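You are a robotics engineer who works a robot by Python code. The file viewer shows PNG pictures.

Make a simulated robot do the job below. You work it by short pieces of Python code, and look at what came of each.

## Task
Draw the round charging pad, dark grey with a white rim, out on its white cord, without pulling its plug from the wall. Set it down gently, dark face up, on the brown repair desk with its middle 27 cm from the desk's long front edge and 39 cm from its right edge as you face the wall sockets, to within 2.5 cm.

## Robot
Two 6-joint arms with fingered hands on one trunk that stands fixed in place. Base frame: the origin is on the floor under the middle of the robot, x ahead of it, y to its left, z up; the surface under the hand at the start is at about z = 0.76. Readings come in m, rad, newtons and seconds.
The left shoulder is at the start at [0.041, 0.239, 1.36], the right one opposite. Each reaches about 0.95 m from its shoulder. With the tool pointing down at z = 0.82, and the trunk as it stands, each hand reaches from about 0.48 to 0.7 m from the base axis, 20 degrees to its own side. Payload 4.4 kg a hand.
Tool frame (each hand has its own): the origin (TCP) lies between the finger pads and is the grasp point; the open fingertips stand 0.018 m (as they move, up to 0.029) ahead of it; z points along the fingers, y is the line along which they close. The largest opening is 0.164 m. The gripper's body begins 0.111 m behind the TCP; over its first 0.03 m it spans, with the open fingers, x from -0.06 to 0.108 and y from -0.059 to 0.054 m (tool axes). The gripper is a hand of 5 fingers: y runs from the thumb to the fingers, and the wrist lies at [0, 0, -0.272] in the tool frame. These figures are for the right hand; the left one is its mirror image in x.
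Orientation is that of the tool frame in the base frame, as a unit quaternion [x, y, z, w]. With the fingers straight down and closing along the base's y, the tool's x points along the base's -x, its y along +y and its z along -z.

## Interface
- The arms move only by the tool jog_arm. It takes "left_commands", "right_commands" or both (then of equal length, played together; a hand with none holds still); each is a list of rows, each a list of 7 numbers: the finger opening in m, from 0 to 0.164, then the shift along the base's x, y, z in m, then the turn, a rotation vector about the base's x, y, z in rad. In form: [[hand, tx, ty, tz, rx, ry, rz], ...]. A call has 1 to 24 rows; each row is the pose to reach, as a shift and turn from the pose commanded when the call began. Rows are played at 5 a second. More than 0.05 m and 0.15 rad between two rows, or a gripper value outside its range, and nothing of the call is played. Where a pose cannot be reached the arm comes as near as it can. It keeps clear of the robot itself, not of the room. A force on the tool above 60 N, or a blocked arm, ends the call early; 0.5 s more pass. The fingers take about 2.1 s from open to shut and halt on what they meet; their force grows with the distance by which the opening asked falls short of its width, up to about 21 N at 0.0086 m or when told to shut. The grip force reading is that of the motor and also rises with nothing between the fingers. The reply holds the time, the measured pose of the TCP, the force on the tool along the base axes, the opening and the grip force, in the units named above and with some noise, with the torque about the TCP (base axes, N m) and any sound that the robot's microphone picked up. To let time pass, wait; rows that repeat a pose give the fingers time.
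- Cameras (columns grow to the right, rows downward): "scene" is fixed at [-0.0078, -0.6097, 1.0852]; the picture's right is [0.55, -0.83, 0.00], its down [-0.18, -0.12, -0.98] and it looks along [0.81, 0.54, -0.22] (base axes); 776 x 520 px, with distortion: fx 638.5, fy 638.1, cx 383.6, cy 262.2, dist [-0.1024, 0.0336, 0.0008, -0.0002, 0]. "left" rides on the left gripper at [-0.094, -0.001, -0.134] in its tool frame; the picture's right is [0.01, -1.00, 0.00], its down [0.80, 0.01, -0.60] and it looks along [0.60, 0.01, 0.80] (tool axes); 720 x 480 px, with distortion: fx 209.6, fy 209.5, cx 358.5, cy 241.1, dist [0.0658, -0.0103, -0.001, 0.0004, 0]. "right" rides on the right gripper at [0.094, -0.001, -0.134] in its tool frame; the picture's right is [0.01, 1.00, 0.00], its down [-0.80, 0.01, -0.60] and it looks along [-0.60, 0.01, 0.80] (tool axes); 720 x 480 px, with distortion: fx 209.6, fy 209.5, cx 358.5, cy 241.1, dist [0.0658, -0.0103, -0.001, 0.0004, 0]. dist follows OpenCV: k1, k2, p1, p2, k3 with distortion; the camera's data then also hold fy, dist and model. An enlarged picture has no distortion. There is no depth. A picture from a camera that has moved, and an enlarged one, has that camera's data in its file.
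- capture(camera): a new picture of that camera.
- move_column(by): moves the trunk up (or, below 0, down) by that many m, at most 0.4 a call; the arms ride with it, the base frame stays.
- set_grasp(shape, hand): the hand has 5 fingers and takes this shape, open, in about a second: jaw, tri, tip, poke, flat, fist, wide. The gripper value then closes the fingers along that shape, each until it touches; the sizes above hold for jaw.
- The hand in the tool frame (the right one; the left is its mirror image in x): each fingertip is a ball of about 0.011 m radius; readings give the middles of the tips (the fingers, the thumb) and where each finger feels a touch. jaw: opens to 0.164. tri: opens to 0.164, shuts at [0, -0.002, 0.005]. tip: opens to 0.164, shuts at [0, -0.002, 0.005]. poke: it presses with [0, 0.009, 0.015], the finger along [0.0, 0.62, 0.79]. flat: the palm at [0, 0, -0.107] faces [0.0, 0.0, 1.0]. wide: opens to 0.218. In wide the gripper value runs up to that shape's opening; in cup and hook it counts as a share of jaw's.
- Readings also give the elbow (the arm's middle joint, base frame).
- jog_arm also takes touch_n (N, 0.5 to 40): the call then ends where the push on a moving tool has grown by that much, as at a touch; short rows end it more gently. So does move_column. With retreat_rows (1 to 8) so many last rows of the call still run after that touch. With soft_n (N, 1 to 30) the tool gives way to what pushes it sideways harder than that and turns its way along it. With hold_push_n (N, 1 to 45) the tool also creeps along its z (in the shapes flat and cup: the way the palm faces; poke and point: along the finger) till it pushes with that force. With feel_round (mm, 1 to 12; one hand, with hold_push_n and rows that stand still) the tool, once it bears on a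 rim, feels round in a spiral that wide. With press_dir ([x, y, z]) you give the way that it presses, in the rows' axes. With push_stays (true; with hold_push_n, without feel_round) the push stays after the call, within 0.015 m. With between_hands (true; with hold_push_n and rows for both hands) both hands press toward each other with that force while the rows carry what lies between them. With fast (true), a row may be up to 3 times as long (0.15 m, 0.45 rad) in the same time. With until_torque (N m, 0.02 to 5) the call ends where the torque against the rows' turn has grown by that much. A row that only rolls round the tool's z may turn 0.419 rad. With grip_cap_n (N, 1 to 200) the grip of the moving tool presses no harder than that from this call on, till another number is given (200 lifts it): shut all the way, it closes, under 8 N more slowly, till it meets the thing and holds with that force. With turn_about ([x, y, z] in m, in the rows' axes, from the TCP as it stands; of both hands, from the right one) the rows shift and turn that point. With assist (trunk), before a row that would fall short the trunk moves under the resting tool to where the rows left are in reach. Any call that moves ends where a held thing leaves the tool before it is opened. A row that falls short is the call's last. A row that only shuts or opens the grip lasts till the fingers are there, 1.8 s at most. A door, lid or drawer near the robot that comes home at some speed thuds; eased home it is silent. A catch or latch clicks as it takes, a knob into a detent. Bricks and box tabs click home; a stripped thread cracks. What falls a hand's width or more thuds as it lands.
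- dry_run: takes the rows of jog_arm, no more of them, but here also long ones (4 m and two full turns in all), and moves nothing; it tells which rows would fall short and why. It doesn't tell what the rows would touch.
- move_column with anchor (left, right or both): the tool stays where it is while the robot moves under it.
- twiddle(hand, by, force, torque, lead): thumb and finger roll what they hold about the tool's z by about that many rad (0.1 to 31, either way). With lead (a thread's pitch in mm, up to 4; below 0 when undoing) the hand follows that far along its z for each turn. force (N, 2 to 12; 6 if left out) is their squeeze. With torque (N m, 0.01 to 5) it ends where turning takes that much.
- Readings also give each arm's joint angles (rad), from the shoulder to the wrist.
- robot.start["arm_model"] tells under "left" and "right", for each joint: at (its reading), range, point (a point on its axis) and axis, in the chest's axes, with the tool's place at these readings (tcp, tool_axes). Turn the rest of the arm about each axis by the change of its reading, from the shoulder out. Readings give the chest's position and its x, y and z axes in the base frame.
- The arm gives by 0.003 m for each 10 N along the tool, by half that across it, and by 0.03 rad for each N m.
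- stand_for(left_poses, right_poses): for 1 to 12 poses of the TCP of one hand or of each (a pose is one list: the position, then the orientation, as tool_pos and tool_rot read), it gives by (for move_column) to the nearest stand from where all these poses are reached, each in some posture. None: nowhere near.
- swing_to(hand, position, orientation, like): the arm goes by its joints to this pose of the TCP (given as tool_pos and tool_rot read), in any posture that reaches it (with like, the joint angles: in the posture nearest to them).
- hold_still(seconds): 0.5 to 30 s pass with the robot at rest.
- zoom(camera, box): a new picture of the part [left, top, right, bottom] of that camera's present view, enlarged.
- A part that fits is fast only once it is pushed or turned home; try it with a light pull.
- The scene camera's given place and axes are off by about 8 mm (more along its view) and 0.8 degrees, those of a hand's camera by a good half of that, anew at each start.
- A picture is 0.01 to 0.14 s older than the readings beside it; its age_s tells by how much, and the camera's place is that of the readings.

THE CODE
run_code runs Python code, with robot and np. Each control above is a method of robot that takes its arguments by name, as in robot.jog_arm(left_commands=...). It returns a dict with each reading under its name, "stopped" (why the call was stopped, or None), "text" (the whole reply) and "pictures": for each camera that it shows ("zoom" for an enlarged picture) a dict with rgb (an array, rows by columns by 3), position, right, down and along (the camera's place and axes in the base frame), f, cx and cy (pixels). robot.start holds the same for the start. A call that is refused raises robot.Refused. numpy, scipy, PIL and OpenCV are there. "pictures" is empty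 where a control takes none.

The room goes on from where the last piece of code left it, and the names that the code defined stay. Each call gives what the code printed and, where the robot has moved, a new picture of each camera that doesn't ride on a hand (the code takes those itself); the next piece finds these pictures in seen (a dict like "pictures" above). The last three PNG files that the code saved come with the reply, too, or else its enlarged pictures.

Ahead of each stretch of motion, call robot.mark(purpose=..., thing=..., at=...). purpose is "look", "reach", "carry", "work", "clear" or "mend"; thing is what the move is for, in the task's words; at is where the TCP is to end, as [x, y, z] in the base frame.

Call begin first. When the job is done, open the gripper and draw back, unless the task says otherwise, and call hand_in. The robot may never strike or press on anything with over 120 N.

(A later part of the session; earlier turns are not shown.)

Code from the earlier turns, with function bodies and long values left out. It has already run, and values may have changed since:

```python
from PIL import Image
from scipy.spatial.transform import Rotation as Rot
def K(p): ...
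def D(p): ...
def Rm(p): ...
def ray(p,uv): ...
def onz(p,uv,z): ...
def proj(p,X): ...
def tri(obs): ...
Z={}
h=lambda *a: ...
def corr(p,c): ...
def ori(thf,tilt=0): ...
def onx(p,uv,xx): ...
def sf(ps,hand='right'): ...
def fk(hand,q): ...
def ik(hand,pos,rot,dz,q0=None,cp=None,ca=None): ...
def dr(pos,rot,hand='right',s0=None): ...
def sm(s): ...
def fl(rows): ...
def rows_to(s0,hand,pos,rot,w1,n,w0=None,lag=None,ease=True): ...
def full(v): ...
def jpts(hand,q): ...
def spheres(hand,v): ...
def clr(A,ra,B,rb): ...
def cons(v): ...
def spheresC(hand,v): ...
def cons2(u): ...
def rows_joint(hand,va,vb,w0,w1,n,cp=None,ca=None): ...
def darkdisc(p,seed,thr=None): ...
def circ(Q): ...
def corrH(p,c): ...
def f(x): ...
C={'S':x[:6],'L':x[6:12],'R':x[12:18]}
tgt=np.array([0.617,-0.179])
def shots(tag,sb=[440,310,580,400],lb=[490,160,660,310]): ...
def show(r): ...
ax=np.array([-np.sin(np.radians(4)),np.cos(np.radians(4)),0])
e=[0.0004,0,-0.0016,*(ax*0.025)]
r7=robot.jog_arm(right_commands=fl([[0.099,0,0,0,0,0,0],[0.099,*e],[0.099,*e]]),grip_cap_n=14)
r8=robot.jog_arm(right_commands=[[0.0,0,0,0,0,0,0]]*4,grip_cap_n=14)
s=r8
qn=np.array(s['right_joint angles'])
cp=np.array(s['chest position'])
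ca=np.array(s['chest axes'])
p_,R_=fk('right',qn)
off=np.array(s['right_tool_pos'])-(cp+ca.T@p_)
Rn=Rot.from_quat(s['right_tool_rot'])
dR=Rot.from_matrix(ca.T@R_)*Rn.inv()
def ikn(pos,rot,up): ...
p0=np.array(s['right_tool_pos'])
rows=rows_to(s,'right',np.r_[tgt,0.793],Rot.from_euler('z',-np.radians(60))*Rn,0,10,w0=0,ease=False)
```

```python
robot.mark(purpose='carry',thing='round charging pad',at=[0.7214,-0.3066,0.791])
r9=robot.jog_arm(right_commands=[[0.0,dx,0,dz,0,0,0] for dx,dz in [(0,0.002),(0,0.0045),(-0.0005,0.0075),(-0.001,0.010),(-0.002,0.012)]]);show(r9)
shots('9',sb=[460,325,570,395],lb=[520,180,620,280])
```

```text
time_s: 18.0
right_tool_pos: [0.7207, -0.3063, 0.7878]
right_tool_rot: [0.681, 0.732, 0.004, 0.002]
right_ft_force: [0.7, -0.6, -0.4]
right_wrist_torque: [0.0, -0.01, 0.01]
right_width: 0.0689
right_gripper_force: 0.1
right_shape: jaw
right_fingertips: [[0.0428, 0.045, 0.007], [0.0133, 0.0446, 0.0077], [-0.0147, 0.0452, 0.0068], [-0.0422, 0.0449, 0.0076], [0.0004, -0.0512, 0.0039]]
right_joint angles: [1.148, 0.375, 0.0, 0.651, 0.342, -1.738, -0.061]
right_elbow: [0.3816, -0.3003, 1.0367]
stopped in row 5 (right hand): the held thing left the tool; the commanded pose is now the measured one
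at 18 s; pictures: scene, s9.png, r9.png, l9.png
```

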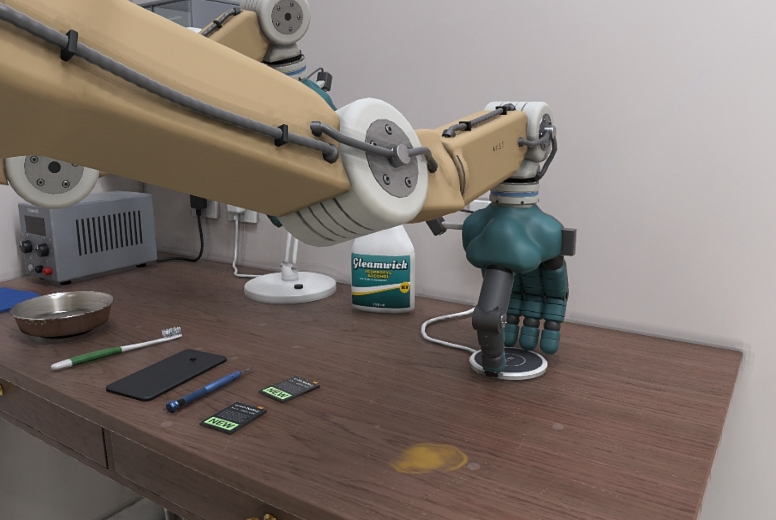

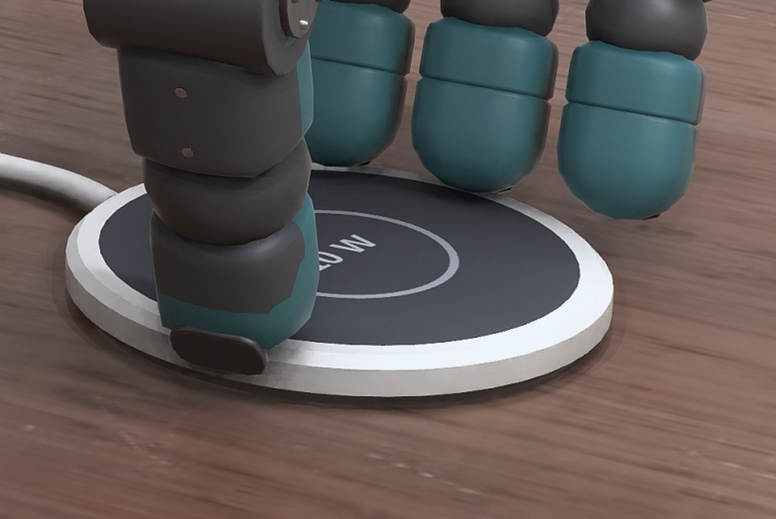

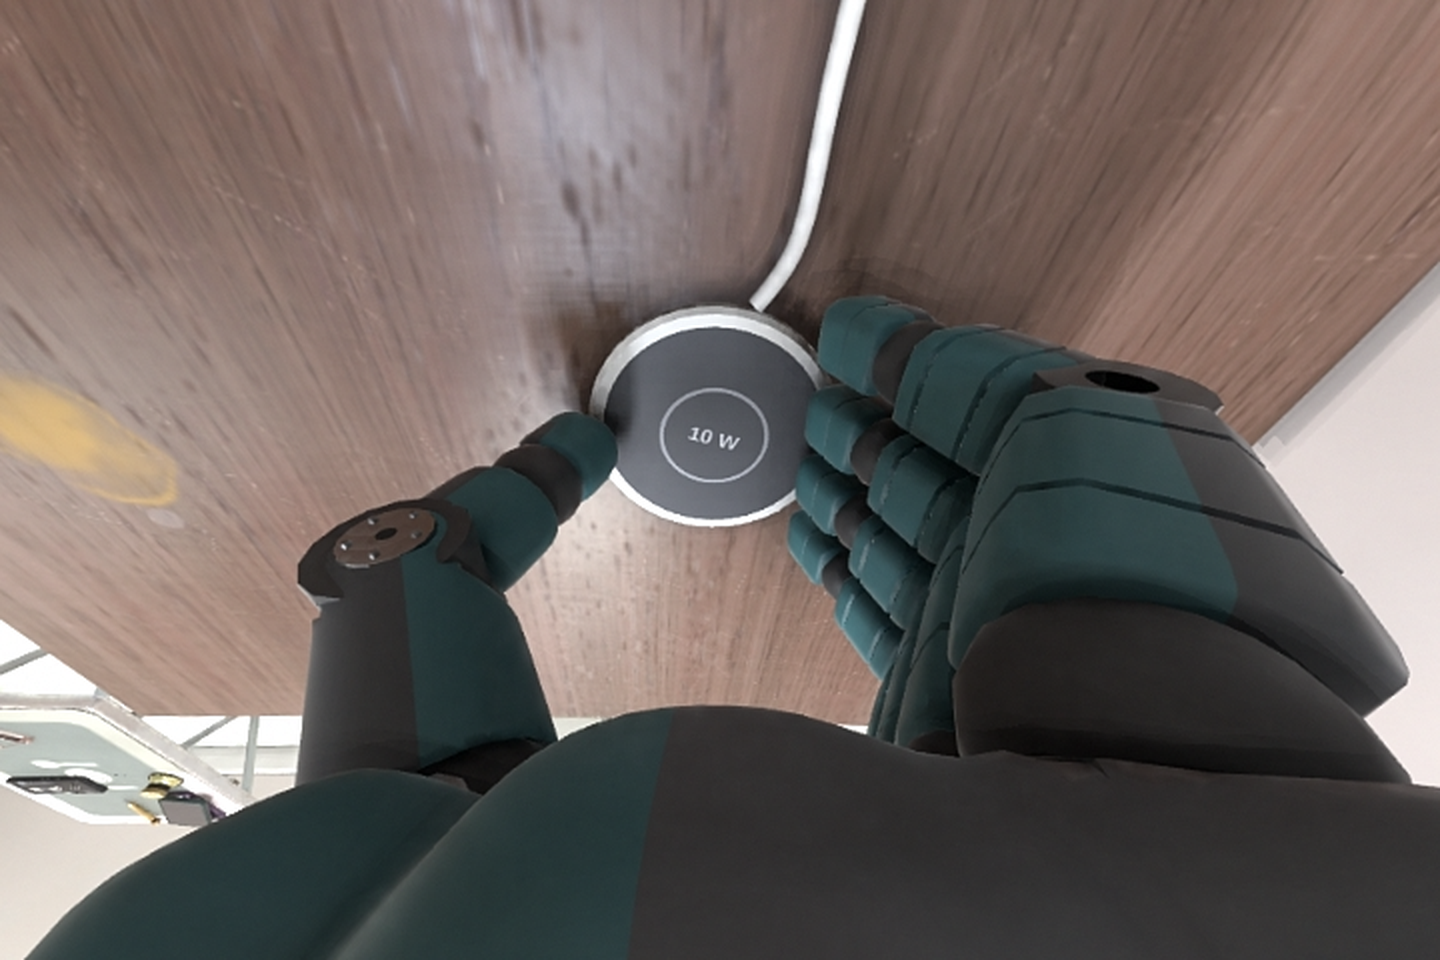

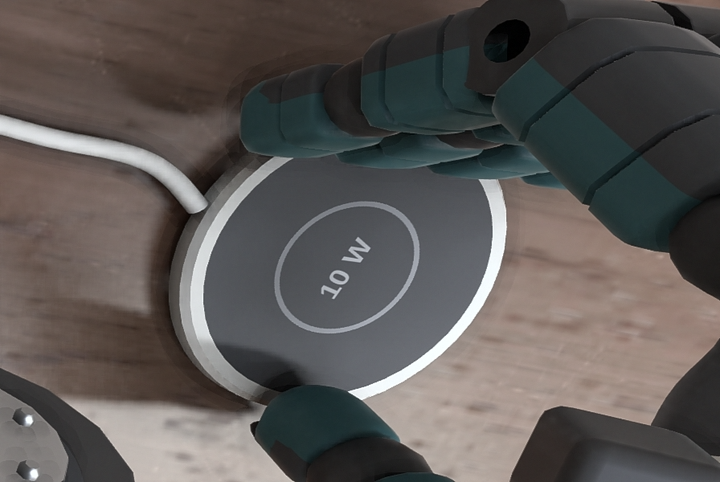

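```python
robot.mark(purpose='mend',thing='round charging pad',at=[0.721,-0.3066,0.776])
rows=[[0.104,0,0,0,0,0,0]]+[[0.104,0.0003,-0.0003,dz,0,0,0] for dz in (-0.004,-0.008,-0.011,-0.013)]
r10=robot.jog_arm(right_commands=rows);show(r10)
shots('10',sb=[460,325,570,395],lb=[520,180,620,280])
```

```text
time_s: 20.2
right_tool_pos: [0.721, -0.3072, 0.7781]
right_tool_rot: [0.681, 0.732, 0.002, 0.001]
right_ft_force: [-1.6, -1.3, 7.8]
right_wrist_torque: [-0.08, 0.21, 0.0]
right_width: 0.1043
right_gripper_force: 0.0
right_shape: jaw
right_fingertips: [[0.0423, 0.0627, 0.0066], [0.0139, 0.0635, 0.0077], [-0.0141, 0.0627, 0.0063], [-0.0424, 0.0634, 0.0076], [0.0, -0.068, 0.0035]]
right_touch: [-, [0.0135, 0.0692, 0.0193], [-0.0149, 0.069, 0.0198], [-0.043, 0.0683, 0.0196], [-0.0009, -0.076, 0.018]]
right_joint angles: [1.161, 0.37, 0.0, 0.595, 0.333, -1.698, -0.072]
right_elbow: [0.3851, -0.2944, 1.038]
at 20 s; pictures: scene, s10.png, r10.png, l10.png
```

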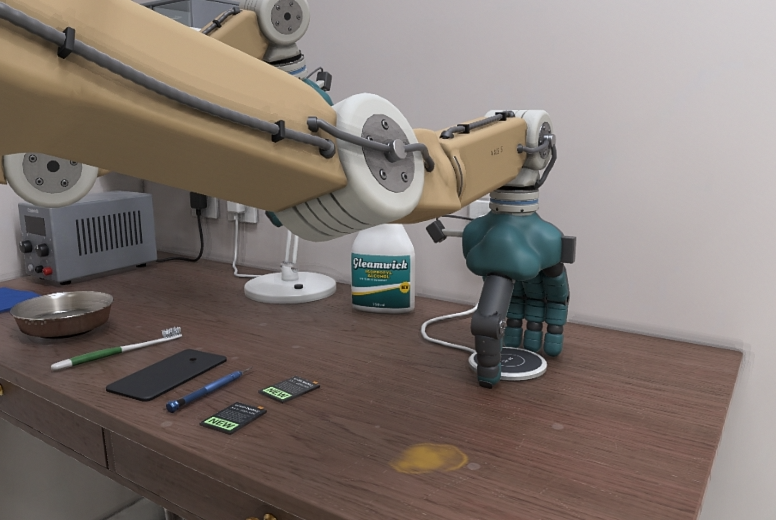

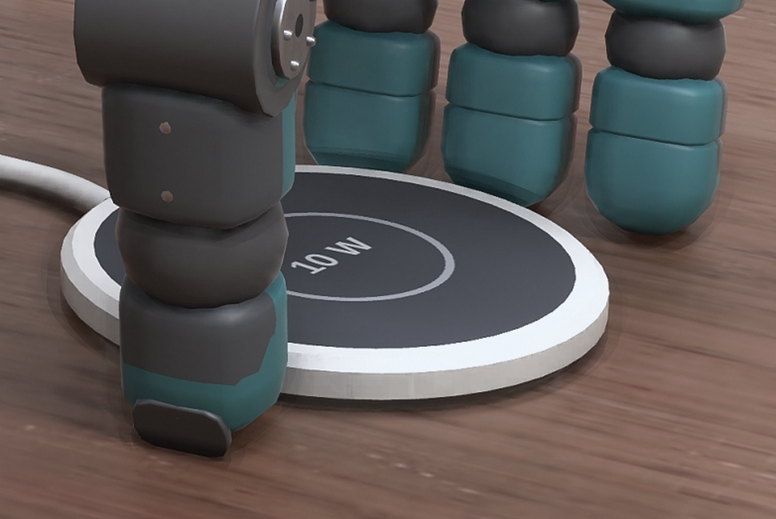

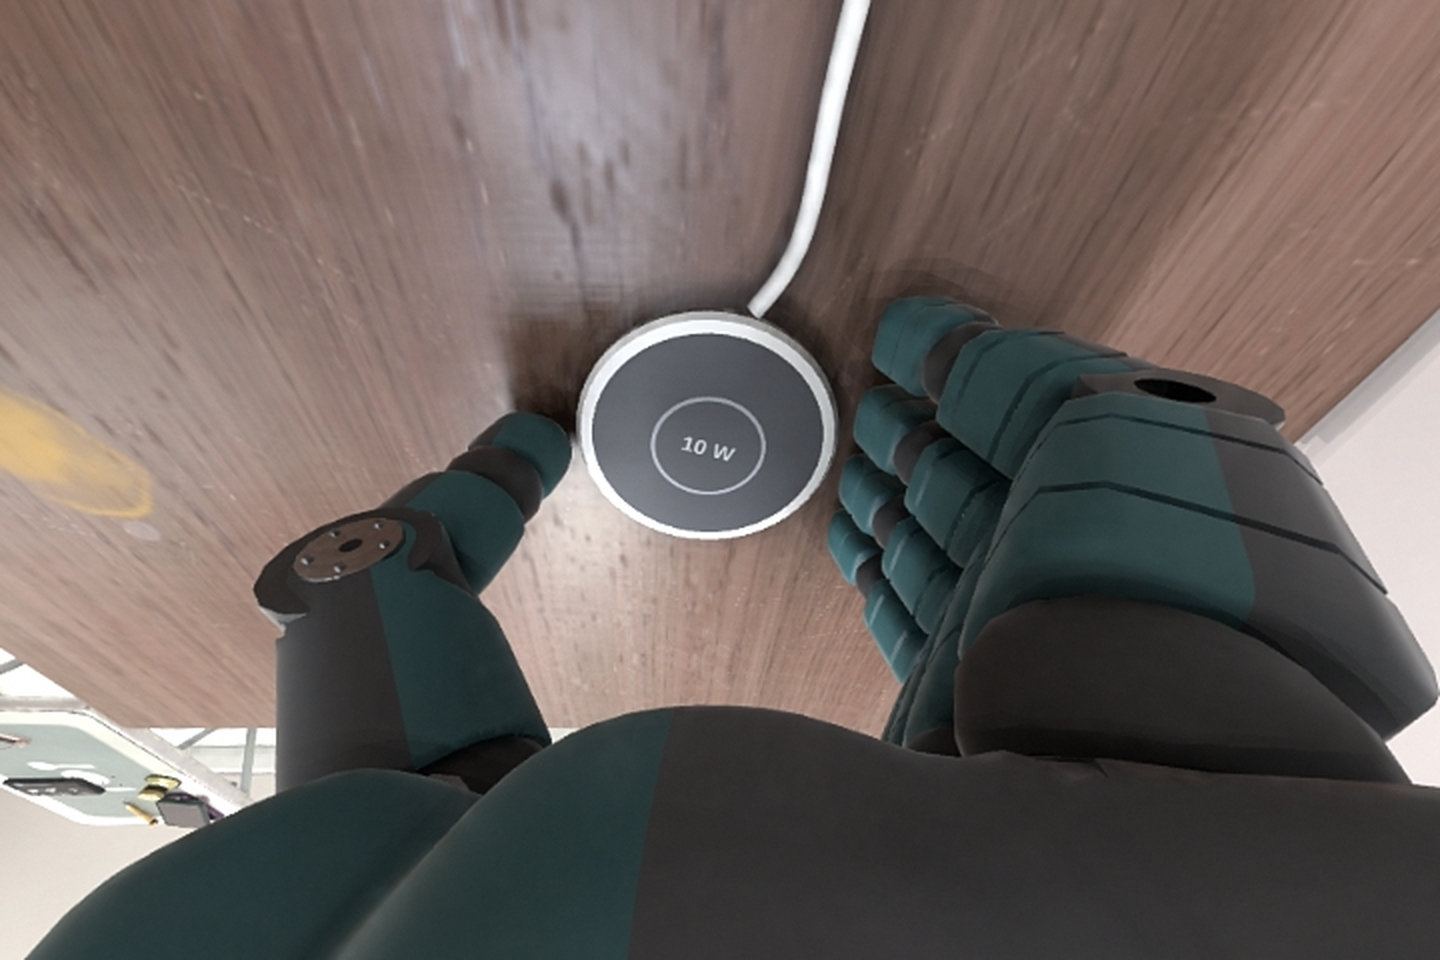

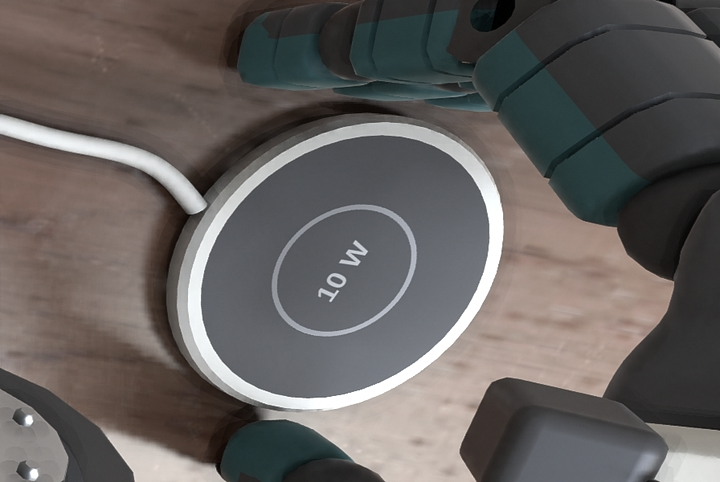

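```python
r11=robot.jog_arm(right_commands=[[0.0,0,0,0,0,0,0]]*4,grip_cap_n=14);show(r11)
shots('11',sb=[460,325,570,395],lb=[520,180,620,280])
```

```text
time_s: 21.5
right_tool_pos: [0.7224, -0.3062, 0.7786]
right_tool_rot: [0.68, 0.734, 0.002, 0.001]
right_ft_force: [2.6, -0.3, 8.9]
right_mean force: [-0.65, -0.25, 8.38]
right_wrist_torque: [-0.12, 0.27, 0.03]
right_width: 0.0907
right_gripper_force: 0.3
right_shape: jaw
right_fingertips: [[0.0429, 0.0528, 0.007], [0.0142, 0.0528, 0.0073], [-0.0143, 0.053, 0.0071], [-0.0429, 0.053, 0.0076], [0.0001, -0.0636, 0.0022]]
right_touch: [-, [0.0125, 0.0464, 0.0127], [-0.0141, 0.0478, 0.0137], [-0.0438, 0.058, 0.0186], [-0.0015, -0.0665, 0.0162]]
right_joint angles: [1.168, 0.37, 0.0, 0.586, 0.333, -1.695, -0.075]
right_elbow: [0.3848, -0.2948, 1.0417]
at 21 s; pictures: scene, s11.png, r11.png, l11.png
```

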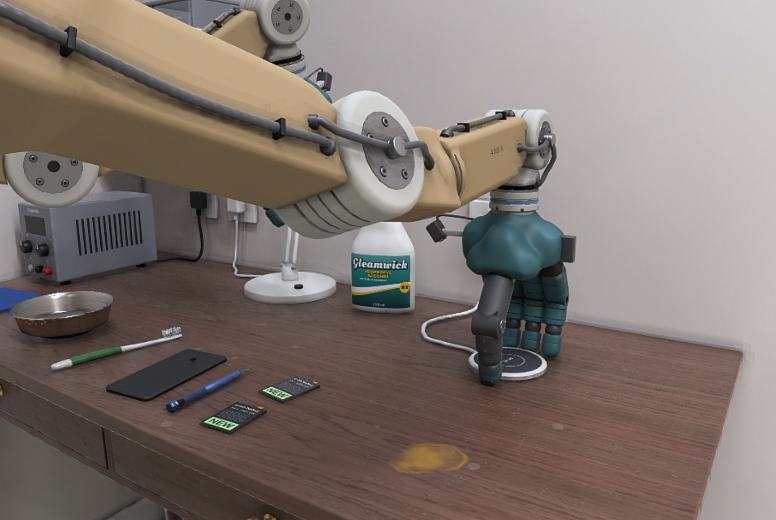

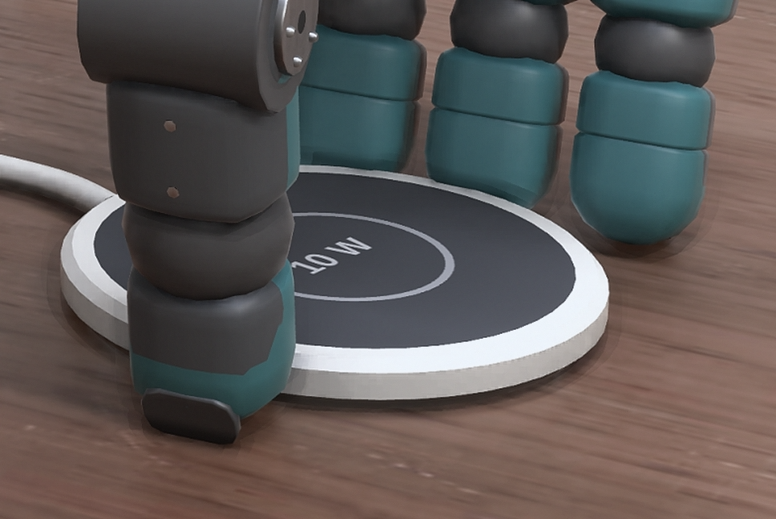

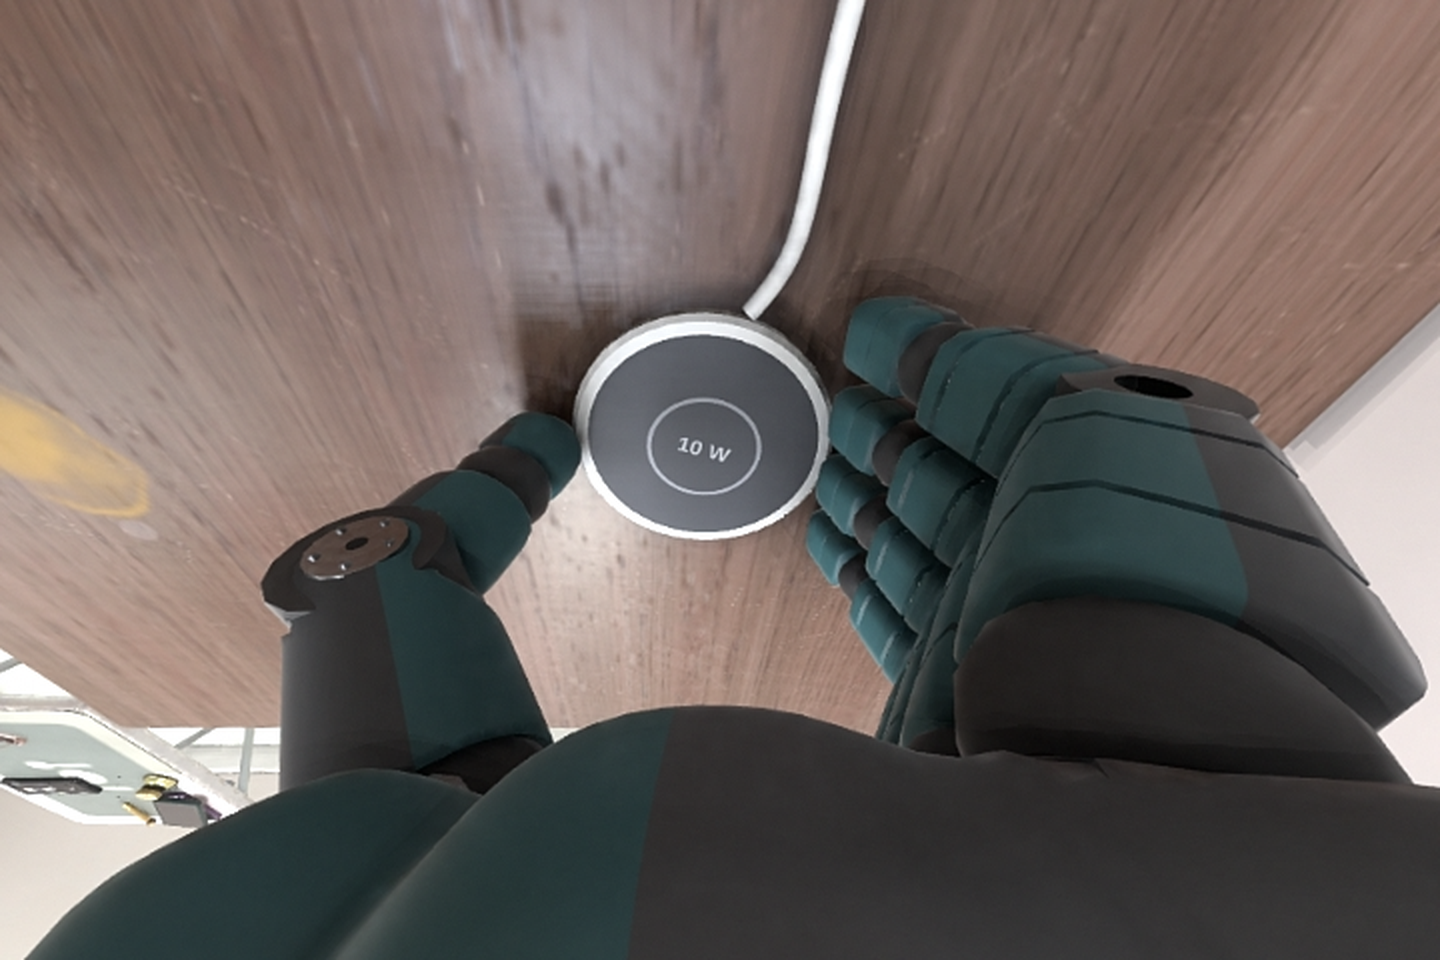

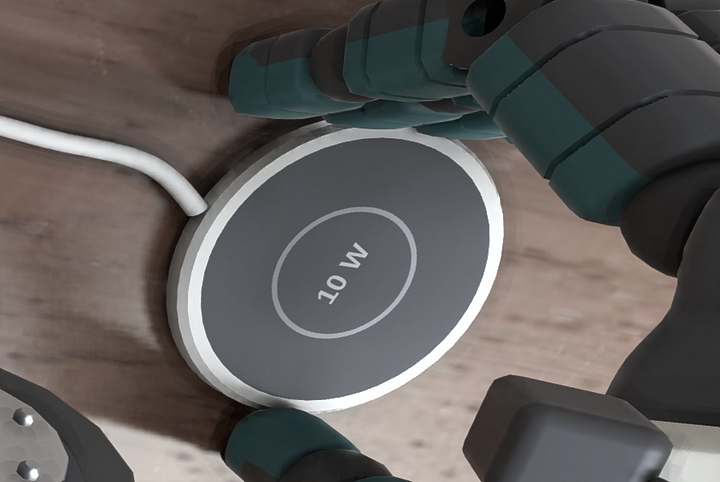

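```python
r12=robot.hold_still(seconds=0.8);show(r12)
```

```text
time_s: 22.3
right_tool_pos: [0.7219, -0.3062, 0.7786]
right_tool_rot: [0.68, 0.734, 0.002, 0.001]
right_ft_force: [1.3, -0.2, 9.0]
right_mean force: [1.51, -0.09, 7.87]
right_wrist_torque: [-0.11, 0.3, 0.06]
right_width: 0.0904
right_gripper_force: 5.1
right_shape: jaw
right_fingertips: [[0.0429, 0.0528, 0.007], [0.0142, 0.0528, 0.0073], [-0.0143, 0.053, 0.0071], [-0.0429, 0.053, 0.0076], [0.0001, -0.0636, 0.0022]]
right_touch: [-, [0.0121, 0.0455, 0.0117], [-0.0136, 0.0469, 0.0106], [-0.0435, 0.0586, 0.0188], [-0.0009, -0.0653, 0.0163]]
right_joint angles: [1.166, 0.37, 0.0, 0.588, 0.333, -1.696, -0.075]
right_elbow: [0.3848, -0.2948, 1.0417]
at 22 s; pictures: scene
```

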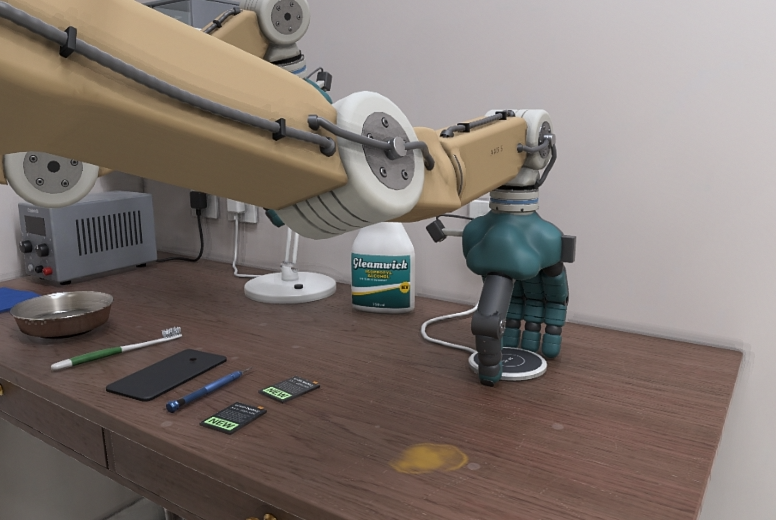

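```python
robot.mark(purpose='carry',thing='round charging pad',at=[0.721,-0.3066,0.785])
r13=robot.jog_arm(right_commands=[[0.0,0,0,dz,0,0,0] for dz in (0.0012,0.0024,0.0036,0.0048,0.006,0.0075,0.009,0.0105)]);show(r13)
shots('13',sb=[460,325,570,395],lb=[520,180,620,280])
```

```text
time_s: 24.3
right_tool_pos: [0.7217, -0.3066, 0.784]
right_tool_rot: [0.681, 0.732, 0.004, 0.001]
right_ft_force: [0.1, 0.5, 1.2]
right_wrist_torque: [0.01, 0.0, -0.01]
right_width: 0.0818
right_gripper_force: 4.7
right_shape: jaw
right_fingertips: [[0.0425, 0.0491, 0.0075], [0.0136, 0.0481, 0.0074], [-0.0135, 0.0495, 0.0073], [-0.0433, 0.0491, 0.0067], [0.0003, -0.0582, 0.0037]]
right_touch: [-, [0.0127, 0.0424, 0.0146], [-0.0141, 0.0444, 0.0156], -, [-0.001, -0.0502, 0.0138]]
right_joint angles: [1.154, 0.375, 0.0, 0.634, 0.34, -1.724, -0.065]
right_elbow: [0.3836, -0.3005, 1.0377]
at 24 s; pictures: scene, s13.png, r13.png, l13.png
```

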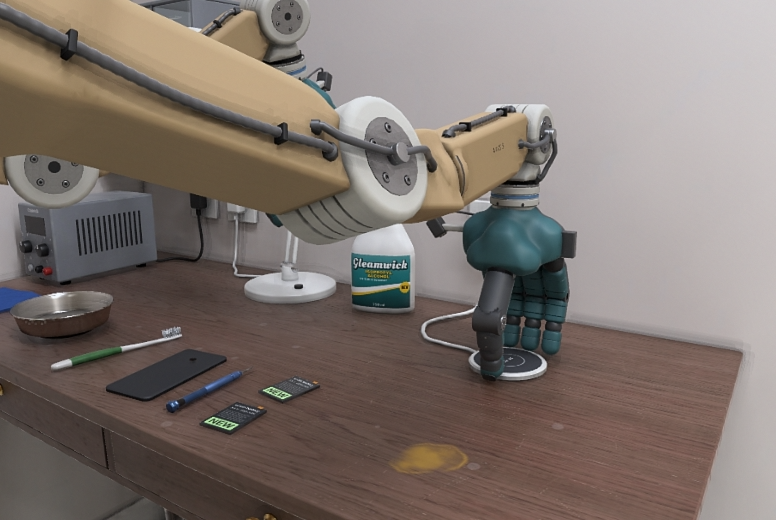

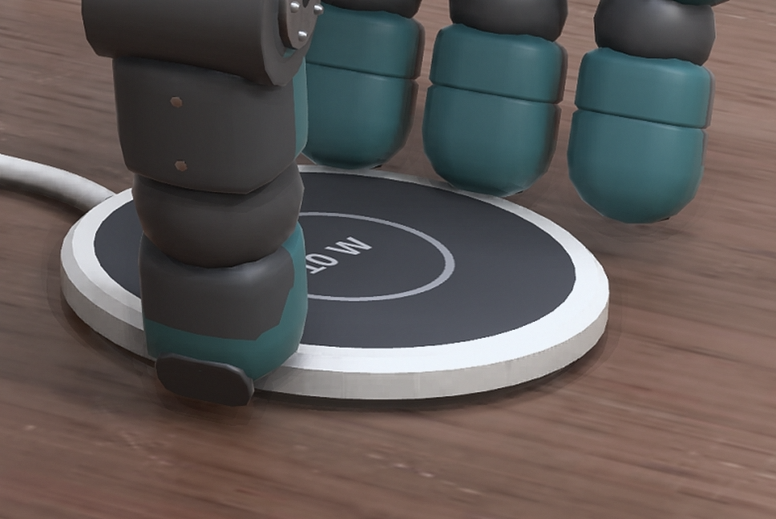

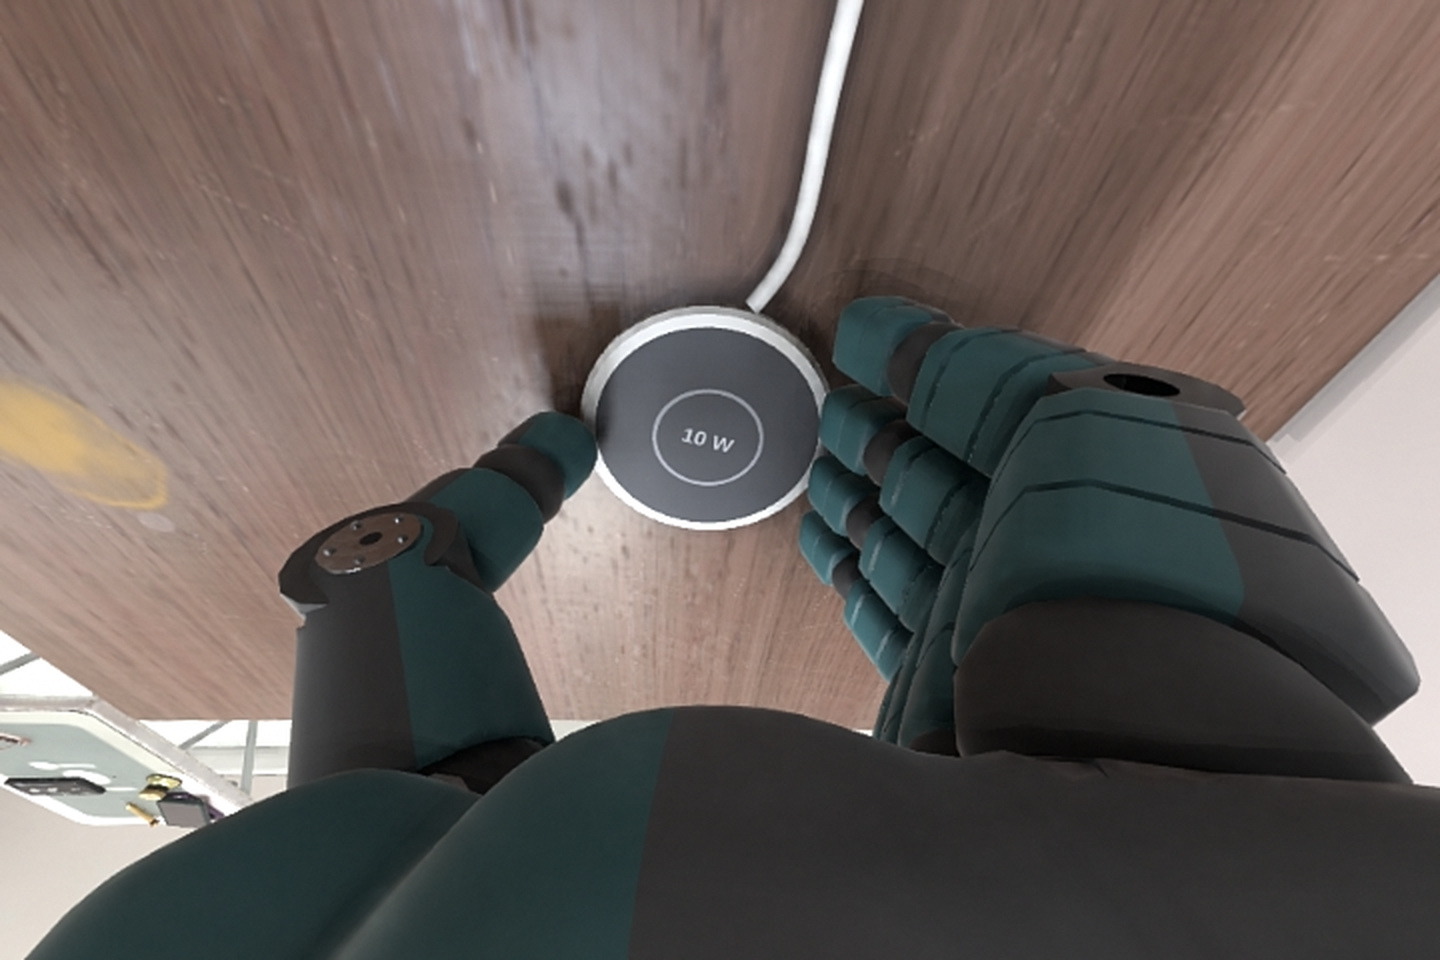

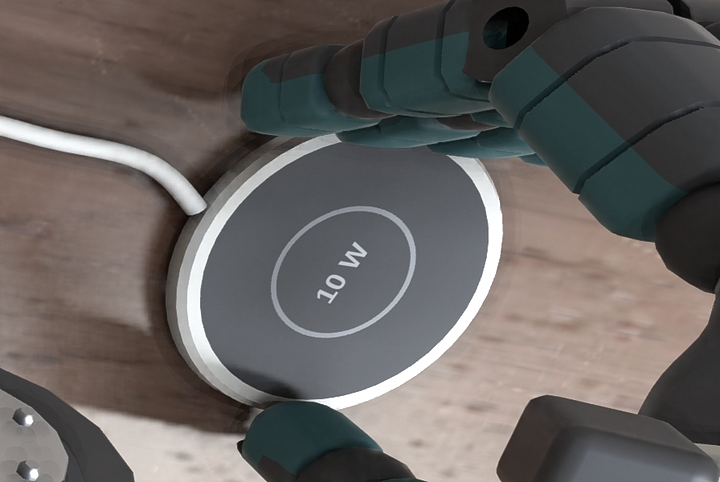

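```python
robot.mark(purpose='mend',thing='round charging pad',at=[0.7202,-0.3066,0.778])
r14=robot.jog_arm(right_commands=[[0.099,0,0,0,0,0,0]],grip_cap_n=200);show(r14)
r15=robot.move_column(by=0.05,anchor='right');print(r15['text'])
p=robot.zoom(camera='right',box=[270,130,450,290])['pictures']['zoom'];Image.fromarray(p['rgb']).save('r15.png')
c=darkdisc(p,(355,170),150);Q=onz(corrH(p,C['R']),c,0.7737);print(circ(Q))
```

```text
time_s: 25.4
right_tool_pos: [0.7217, -0.3065, 0.7836]
right_tool_rot: [0.681, 0.732, 0.003, 0.001]
right_ft_force: [-0.7, 0.0, -1.0]
right_mean force: [-0.34, 0.18, 0.78]
right_wrist_torque: [0.02, -0.04, 0.01]
right_width: 0.1004
right_gripper_force: 0.1
right_shape: jaw
right_fingertips: [[0.0427, 0.0601, 0.0072], [0.0139, 0.0607, 0.0075], [-0.0136, 0.06, 0.0075], [-0.0428, 0.0602, 0.007], [0.0005, -0.065, 0.0037]]
right_joint angles: [1.154, 0.375, 0.0, 0.634, 0.34, -1.724, -0.065]
right_elbow: [0.3836, -0.3005, 1.0377]
time_s: 27.2
left_tool_pos: [0.709, 0.0117, 0.9901]
left_tool_rot: [-0.096, 0.98, 0.034, 0.17]
left_ft_force: [-0.4, -0.4, 0.4]
left_wrist_torque: [-0.01, -0.03, -0.04]
left_width: 0.0304
left_gripper_force: 0.1
left_shape: jaw
left_fingertips: [[-0.043, 0.0253, 0.006], [-0.0137, 0.0255, 0.0059], [0.014, 0.0264, 0.0058], [0.0423, 0.0263, 0.0056], [0.0002, -0.0285, 0.0028]]
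left_joint angles: [1.265, -0.119, 0.0, 1.086, -0.096, -1.946, 2.149]
left_elbow: [0.3652, 0.1216, 1.0794]
right_tool_pos: [0.7232, -0.3068, 0.7853]
right_tool_rot: [0.681, 0.732, 0.002, -0.002]
right_ft_force: [-1.3, 0.4, 1.3]
right_wrist_torque: [-0.01, 0.02, 0.02]
right_width: 0.1008
right_gripper_force: 0.1
right_shape: jaw
right_fingertips: [[0.0427, 0.0601, 0.0072], [0.0139, 0.0607, 0.0075], [-0.0136, 0.06, 0.0075], [-0.0428, 0.0602, 0.007], [0.0005, -0.065, 0.0037]]
right_joint angles: [1.23, 0.349, 0.0, 0.328, 0.325, -1.527, -0.12]
right_elbow: [0.3929, -0.2804, 1.1044]
right hand out of reach, approached as far as the arm can: row 1
trunk travel left (down, up): [-0.438, 0.304]
chest position: [0.0213, -0.0029, 1.1858]
chest axes: [[0.9989, 0.0001, -0.0477], [0.0, 1.0, 0.002], [0.0477, -0.002, 0.9989]]
(array([ 0.7293, -0.3214]), np.float64(0.07920873545171071), np.float64(0.026216350791322493))
at 27 s; pictures: scene, r15.png
```

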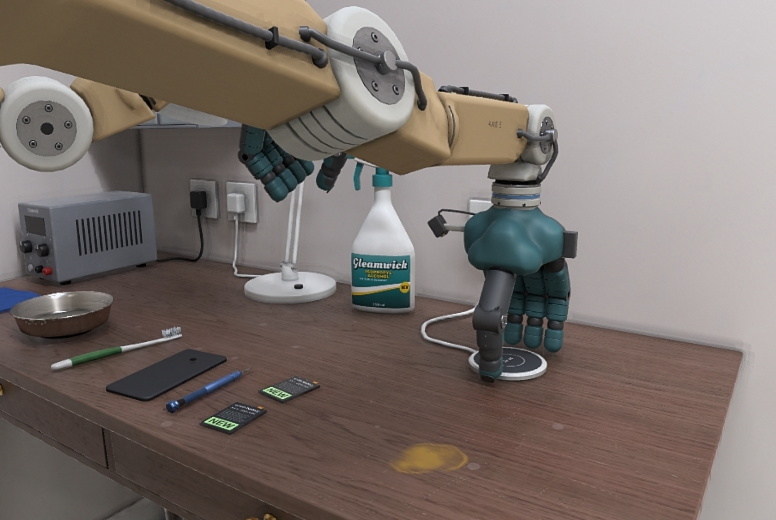

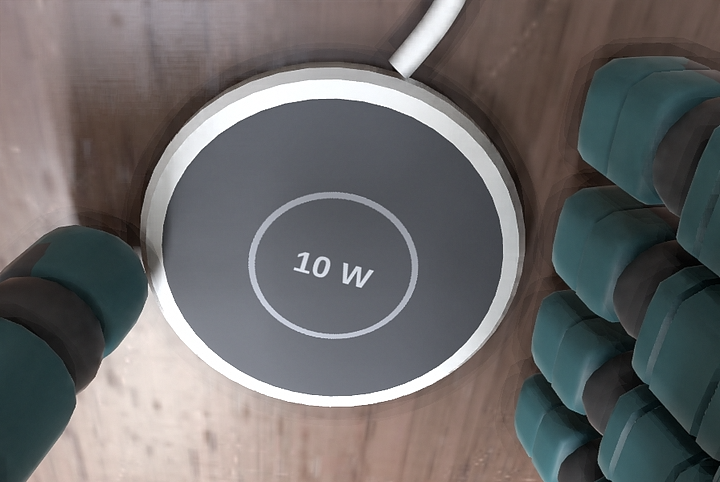

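```python
print(robot.dry_run(right_commands=[[0.099,0,0,0,0,0,0]])['text'])
s=r15;Rn=Rot.from_quat(s['right_tool_rot']);print(Rn.as_matrix())
print(np.array(s['right_tool_pos'])+Rn.apply(s['right_fingertips']))
print(robot.dry_run(right_commands=[[0.099,-0.002,0,-0.004,0,0,0],[0.099,-0.002,0,-0.0095,0,0,0]])['text'])
for z in (0.7805,0.785,0.79):
    rows=rows_to(s,'right',np.r_[tgt,z],ori(-56,-0.004),0,10,w0=0,ease=False)
    print(z,robot.dry_run(right_commands=rows)['text'])
pc=corrH(p,C['R'])
print(onz(pc,[(333,268)],0.7737),onz(corrH(Z['p'],C['R']),[(363,276)],0.7737))
```

```text
every row is in reach
right fingertips at the last pose, as now bent (base frame): [[0.778, -0.259, 0.779], [0.78, -0.288, 0.779], [0.782, -0.316, 0.779], [0.784, -0.345, 0.779], [0.656, -0.311, 0.78]]
[[-0.0721  0.9974 -0.0002]
 [ 0.9974  0.0721  0.0057]
 [ 0.0057  0.0002 -1.    ]]
[[ 0.7801 -0.2598  0.7784]
 [ 0.7827 -0.2885  0.7779]
 [ 0.784  -0.316   0.7777]
 [ 0.7863 -0.3451  0.7781]
 [ 0.6583 -0.311   0.7816]]
every row is in reach
right fingertips at the last pose, as now bent (base frame): [[0.776, -0.259, 0.769], [0.778, -0.288, 0.769], [0.78, -0.316, 0.769], [0.782, -0.345, 0.769], [0.654, -0.311, 0.771]]
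0.7805 every row is in reach
right fingertips at the last pose, as now bent (base frame): [[0.684, -0.205, 0.774], [0.66, -0.221, 0.774], [0.637, -0.236, 0.774], [0.613, -0.253, 0.774], [0.579, -0.125, 0.775]]
0.785 every row is in reach
right fingertips at the last pose, as now bent (base frame): [[0.684, -0.205, 0.778], [0.66, -0.221, 0.779], [0.637, -0.236, 0.779], [0.613, -0.253, 0.779], [0.579, -0.125, 0.78]]
0.79 every row is in reach
right fingertips at the last pose, as now bent (base frame): [[0.684, -0.205, 0.783], [0.66, -0.221, 0.784], [0.637, -0.236, 0.784], [0.613, -0.253, 0.784], [0.579, -0.125, 0.785]]
[[ 0.7203 -0.3041  0.7737]] [[ 0.7247 -0.3075  0.7737]]
at 27 s; pictures: scene
```

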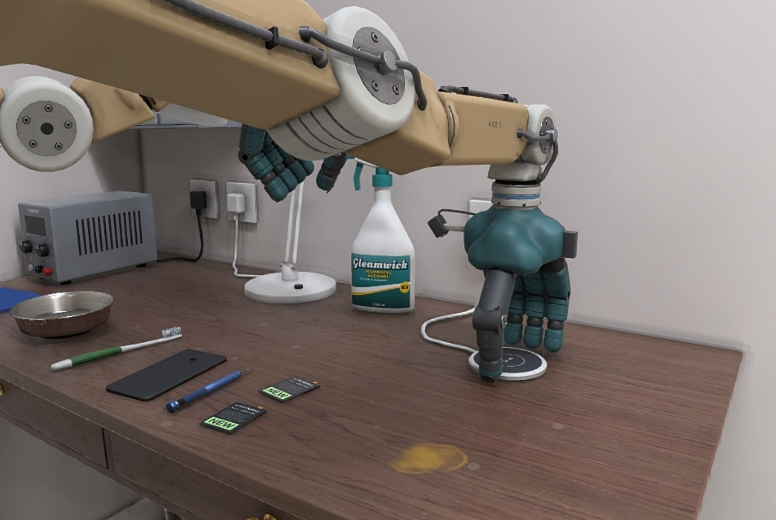

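```python
robot.mark(purpose='mend',thing='round charging pad',at=[0.719,-0.3066,0.778])
rows=[[0.099,-0.001,0,-0.003,0,0,0],[0.099,-0.001,0,-0.006,0,0,0],[0.099,-0.001,0,-0.009,0,0,0],[0.099,-0.001,0,-0.0105,0,0,0],
      [0.093,-0.002,0,-0.0105,0,0,0],[0.087,-0.003,0,-0.0105,0,0,0]]+[[0.081,-0.0035,0,-0.0105,0,0,0]]*6
r16=robot.jog_arm(right_commands=rows);show(r16)
shots('16',sb=[460,325,570,395],lb=[490,170,620,290])
```

```text
time_s: 30.2
right_tool_pos: [0.72, -0.3058, 0.778]
right_tool_rot: [0.681, 0.732, 0.003, 0.001]
right_ft_force: [2.5, -0.1, 7.4]
right_mean force: [2.11, 0.46, 6.98]
right_wrist_torque: [-0.05, 0.18, 0.01]
right_width: 0.088
right_gripper_force: 4.9
right_shape: jaw
right_fingertips: [[0.0433, 0.0566, 0.0067], [0.0142, 0.0559, 0.0071], [-0.0141, 0.0578, 0.0067], [-0.0428, 0.0566, 0.0068], [0.0003, -0.0574, 0.0027]]
right_touch: [-, [0.0125, 0.0481, 0.0111], [-0.0128, 0.0489, 0.011], -, [-0.0019, -0.052, 0.012]]
right_joint angles: [1.171, 0.347, 0.0, 0.443, 0.323, -1.571, -0.101]
right_elbow: [0.3819, -0.2871, 1.083]
at 30 s; pictures: scene, s16.png, r16.png, l16.png
```

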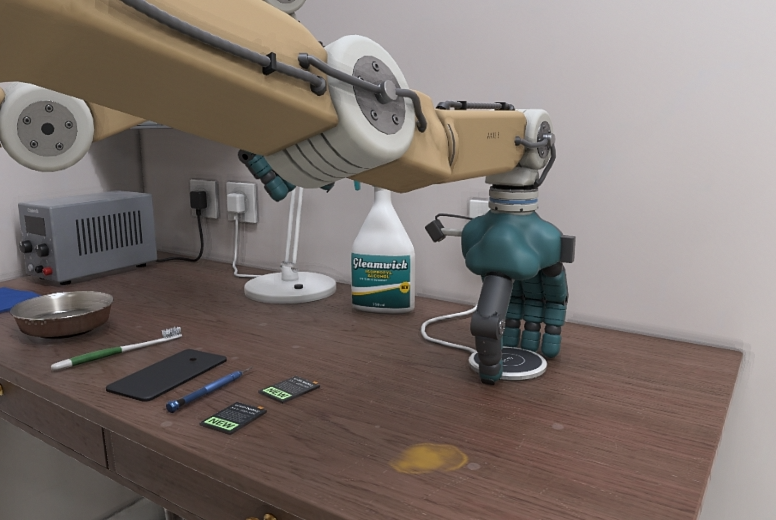

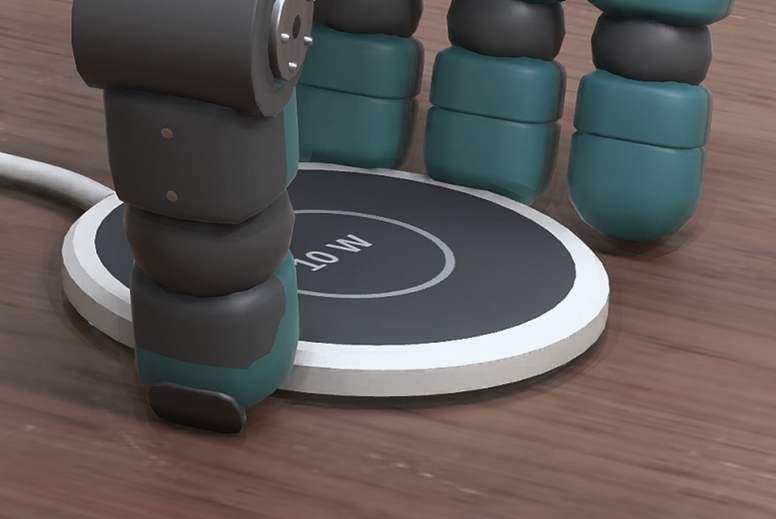

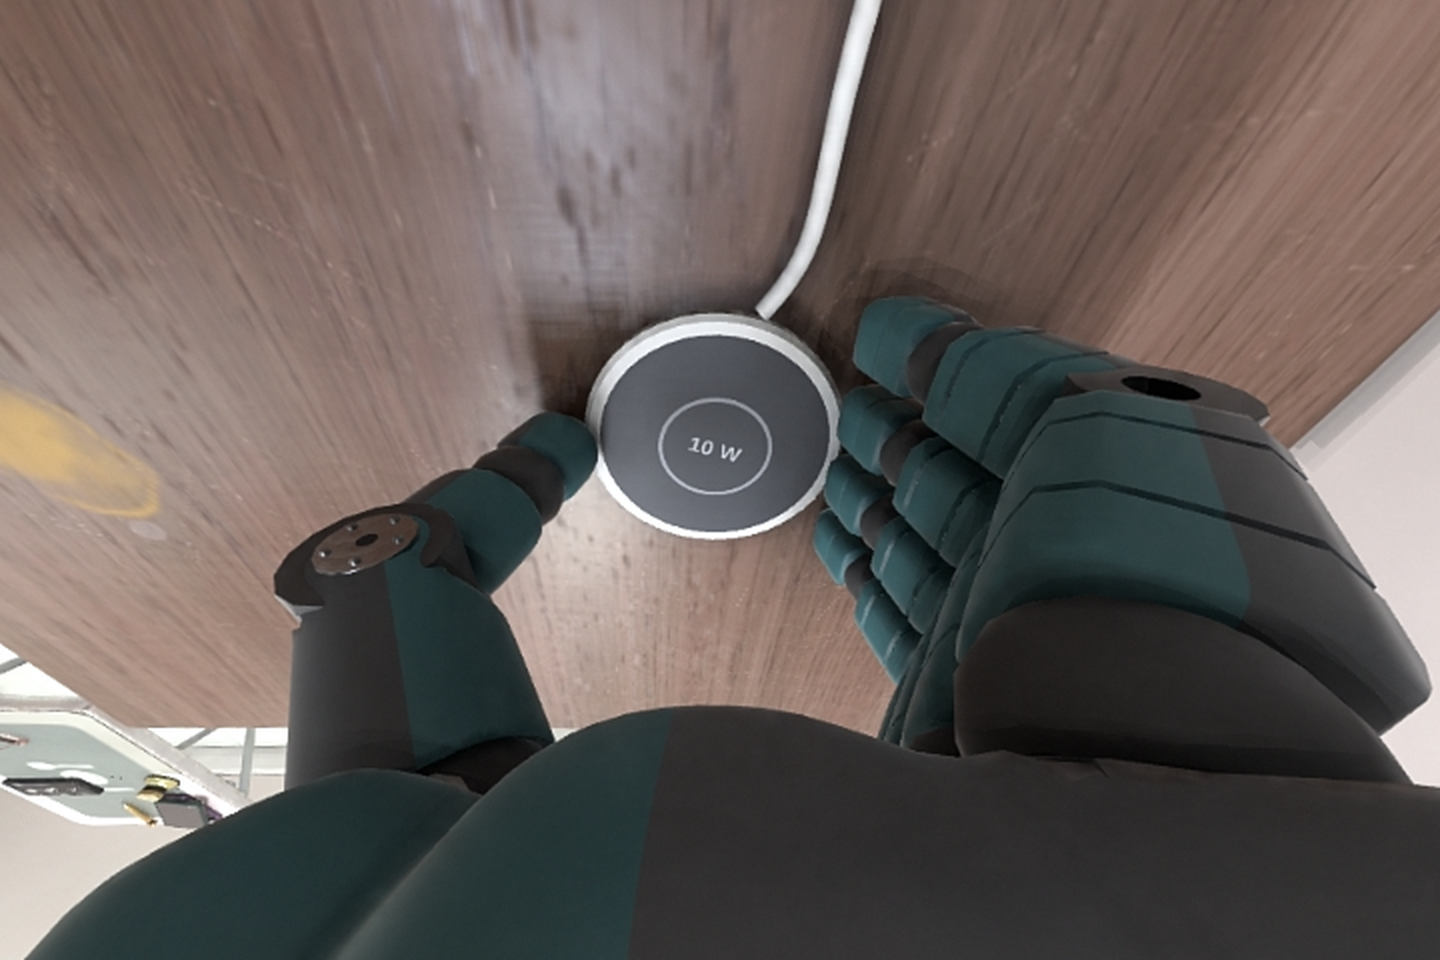

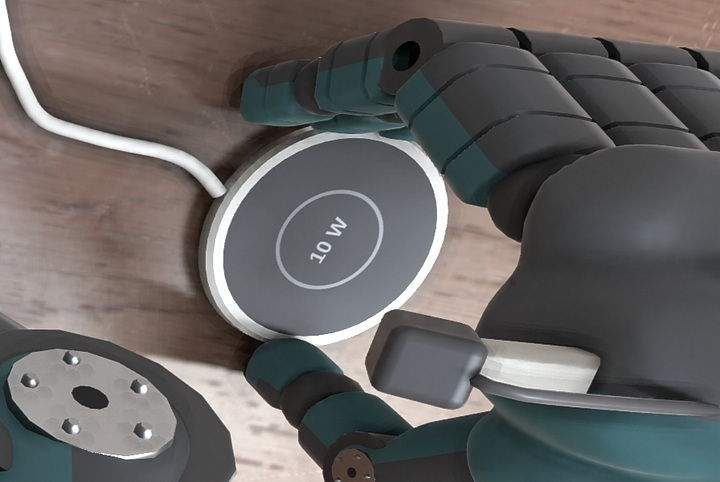

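```python
robot.mark(purpose='carry',thing='round charging pad',at=[0.717,-0.3066,0.7815])
r17=robot.jog_arm(right_commands=[[0.081,0,0,dz,0,0,0] for dz in (0.0025,0.005,0.007)]);show(r17)
shots('17',sb=[460,325,570,395],lb=[490,170,620,290])
```

```text
time_s: 31.3
right_tool_pos: [0.7175, -0.3065, 0.7812]
right_tool_rot: [0.681, 0.732, 0.004, 0.001]
right_ft_force: [0.7, -0.5, 2.4]
right_wrist_torque: [0.0, -0.01, 0.04]
right_width: 0.0856
right_gripper_force: 4.8
right_shape: jaw
right_fingertips: [[0.0428, 0.0549, 0.0075], [0.0145, 0.0551, 0.0071], [-0.0149, 0.0555, 0.007], [-0.043, 0.0548, 0.0069], [0.0001, -0.0559, 0.0028]]
right_touch: [-, [0.0127, 0.0461, 0.0141], [-0.0132, 0.0483, 0.0125], -, [-0.0009, -0.0479, 0.0125]]
right_joint angles: [1.147, 0.349, 0.0, 0.503, 0.325, -1.604, -0.091]
right_elbow: [0.3793, -0.2885, 1.078]
at 31 s; pictures: scene, s17.png, r17.png, l17.png
```

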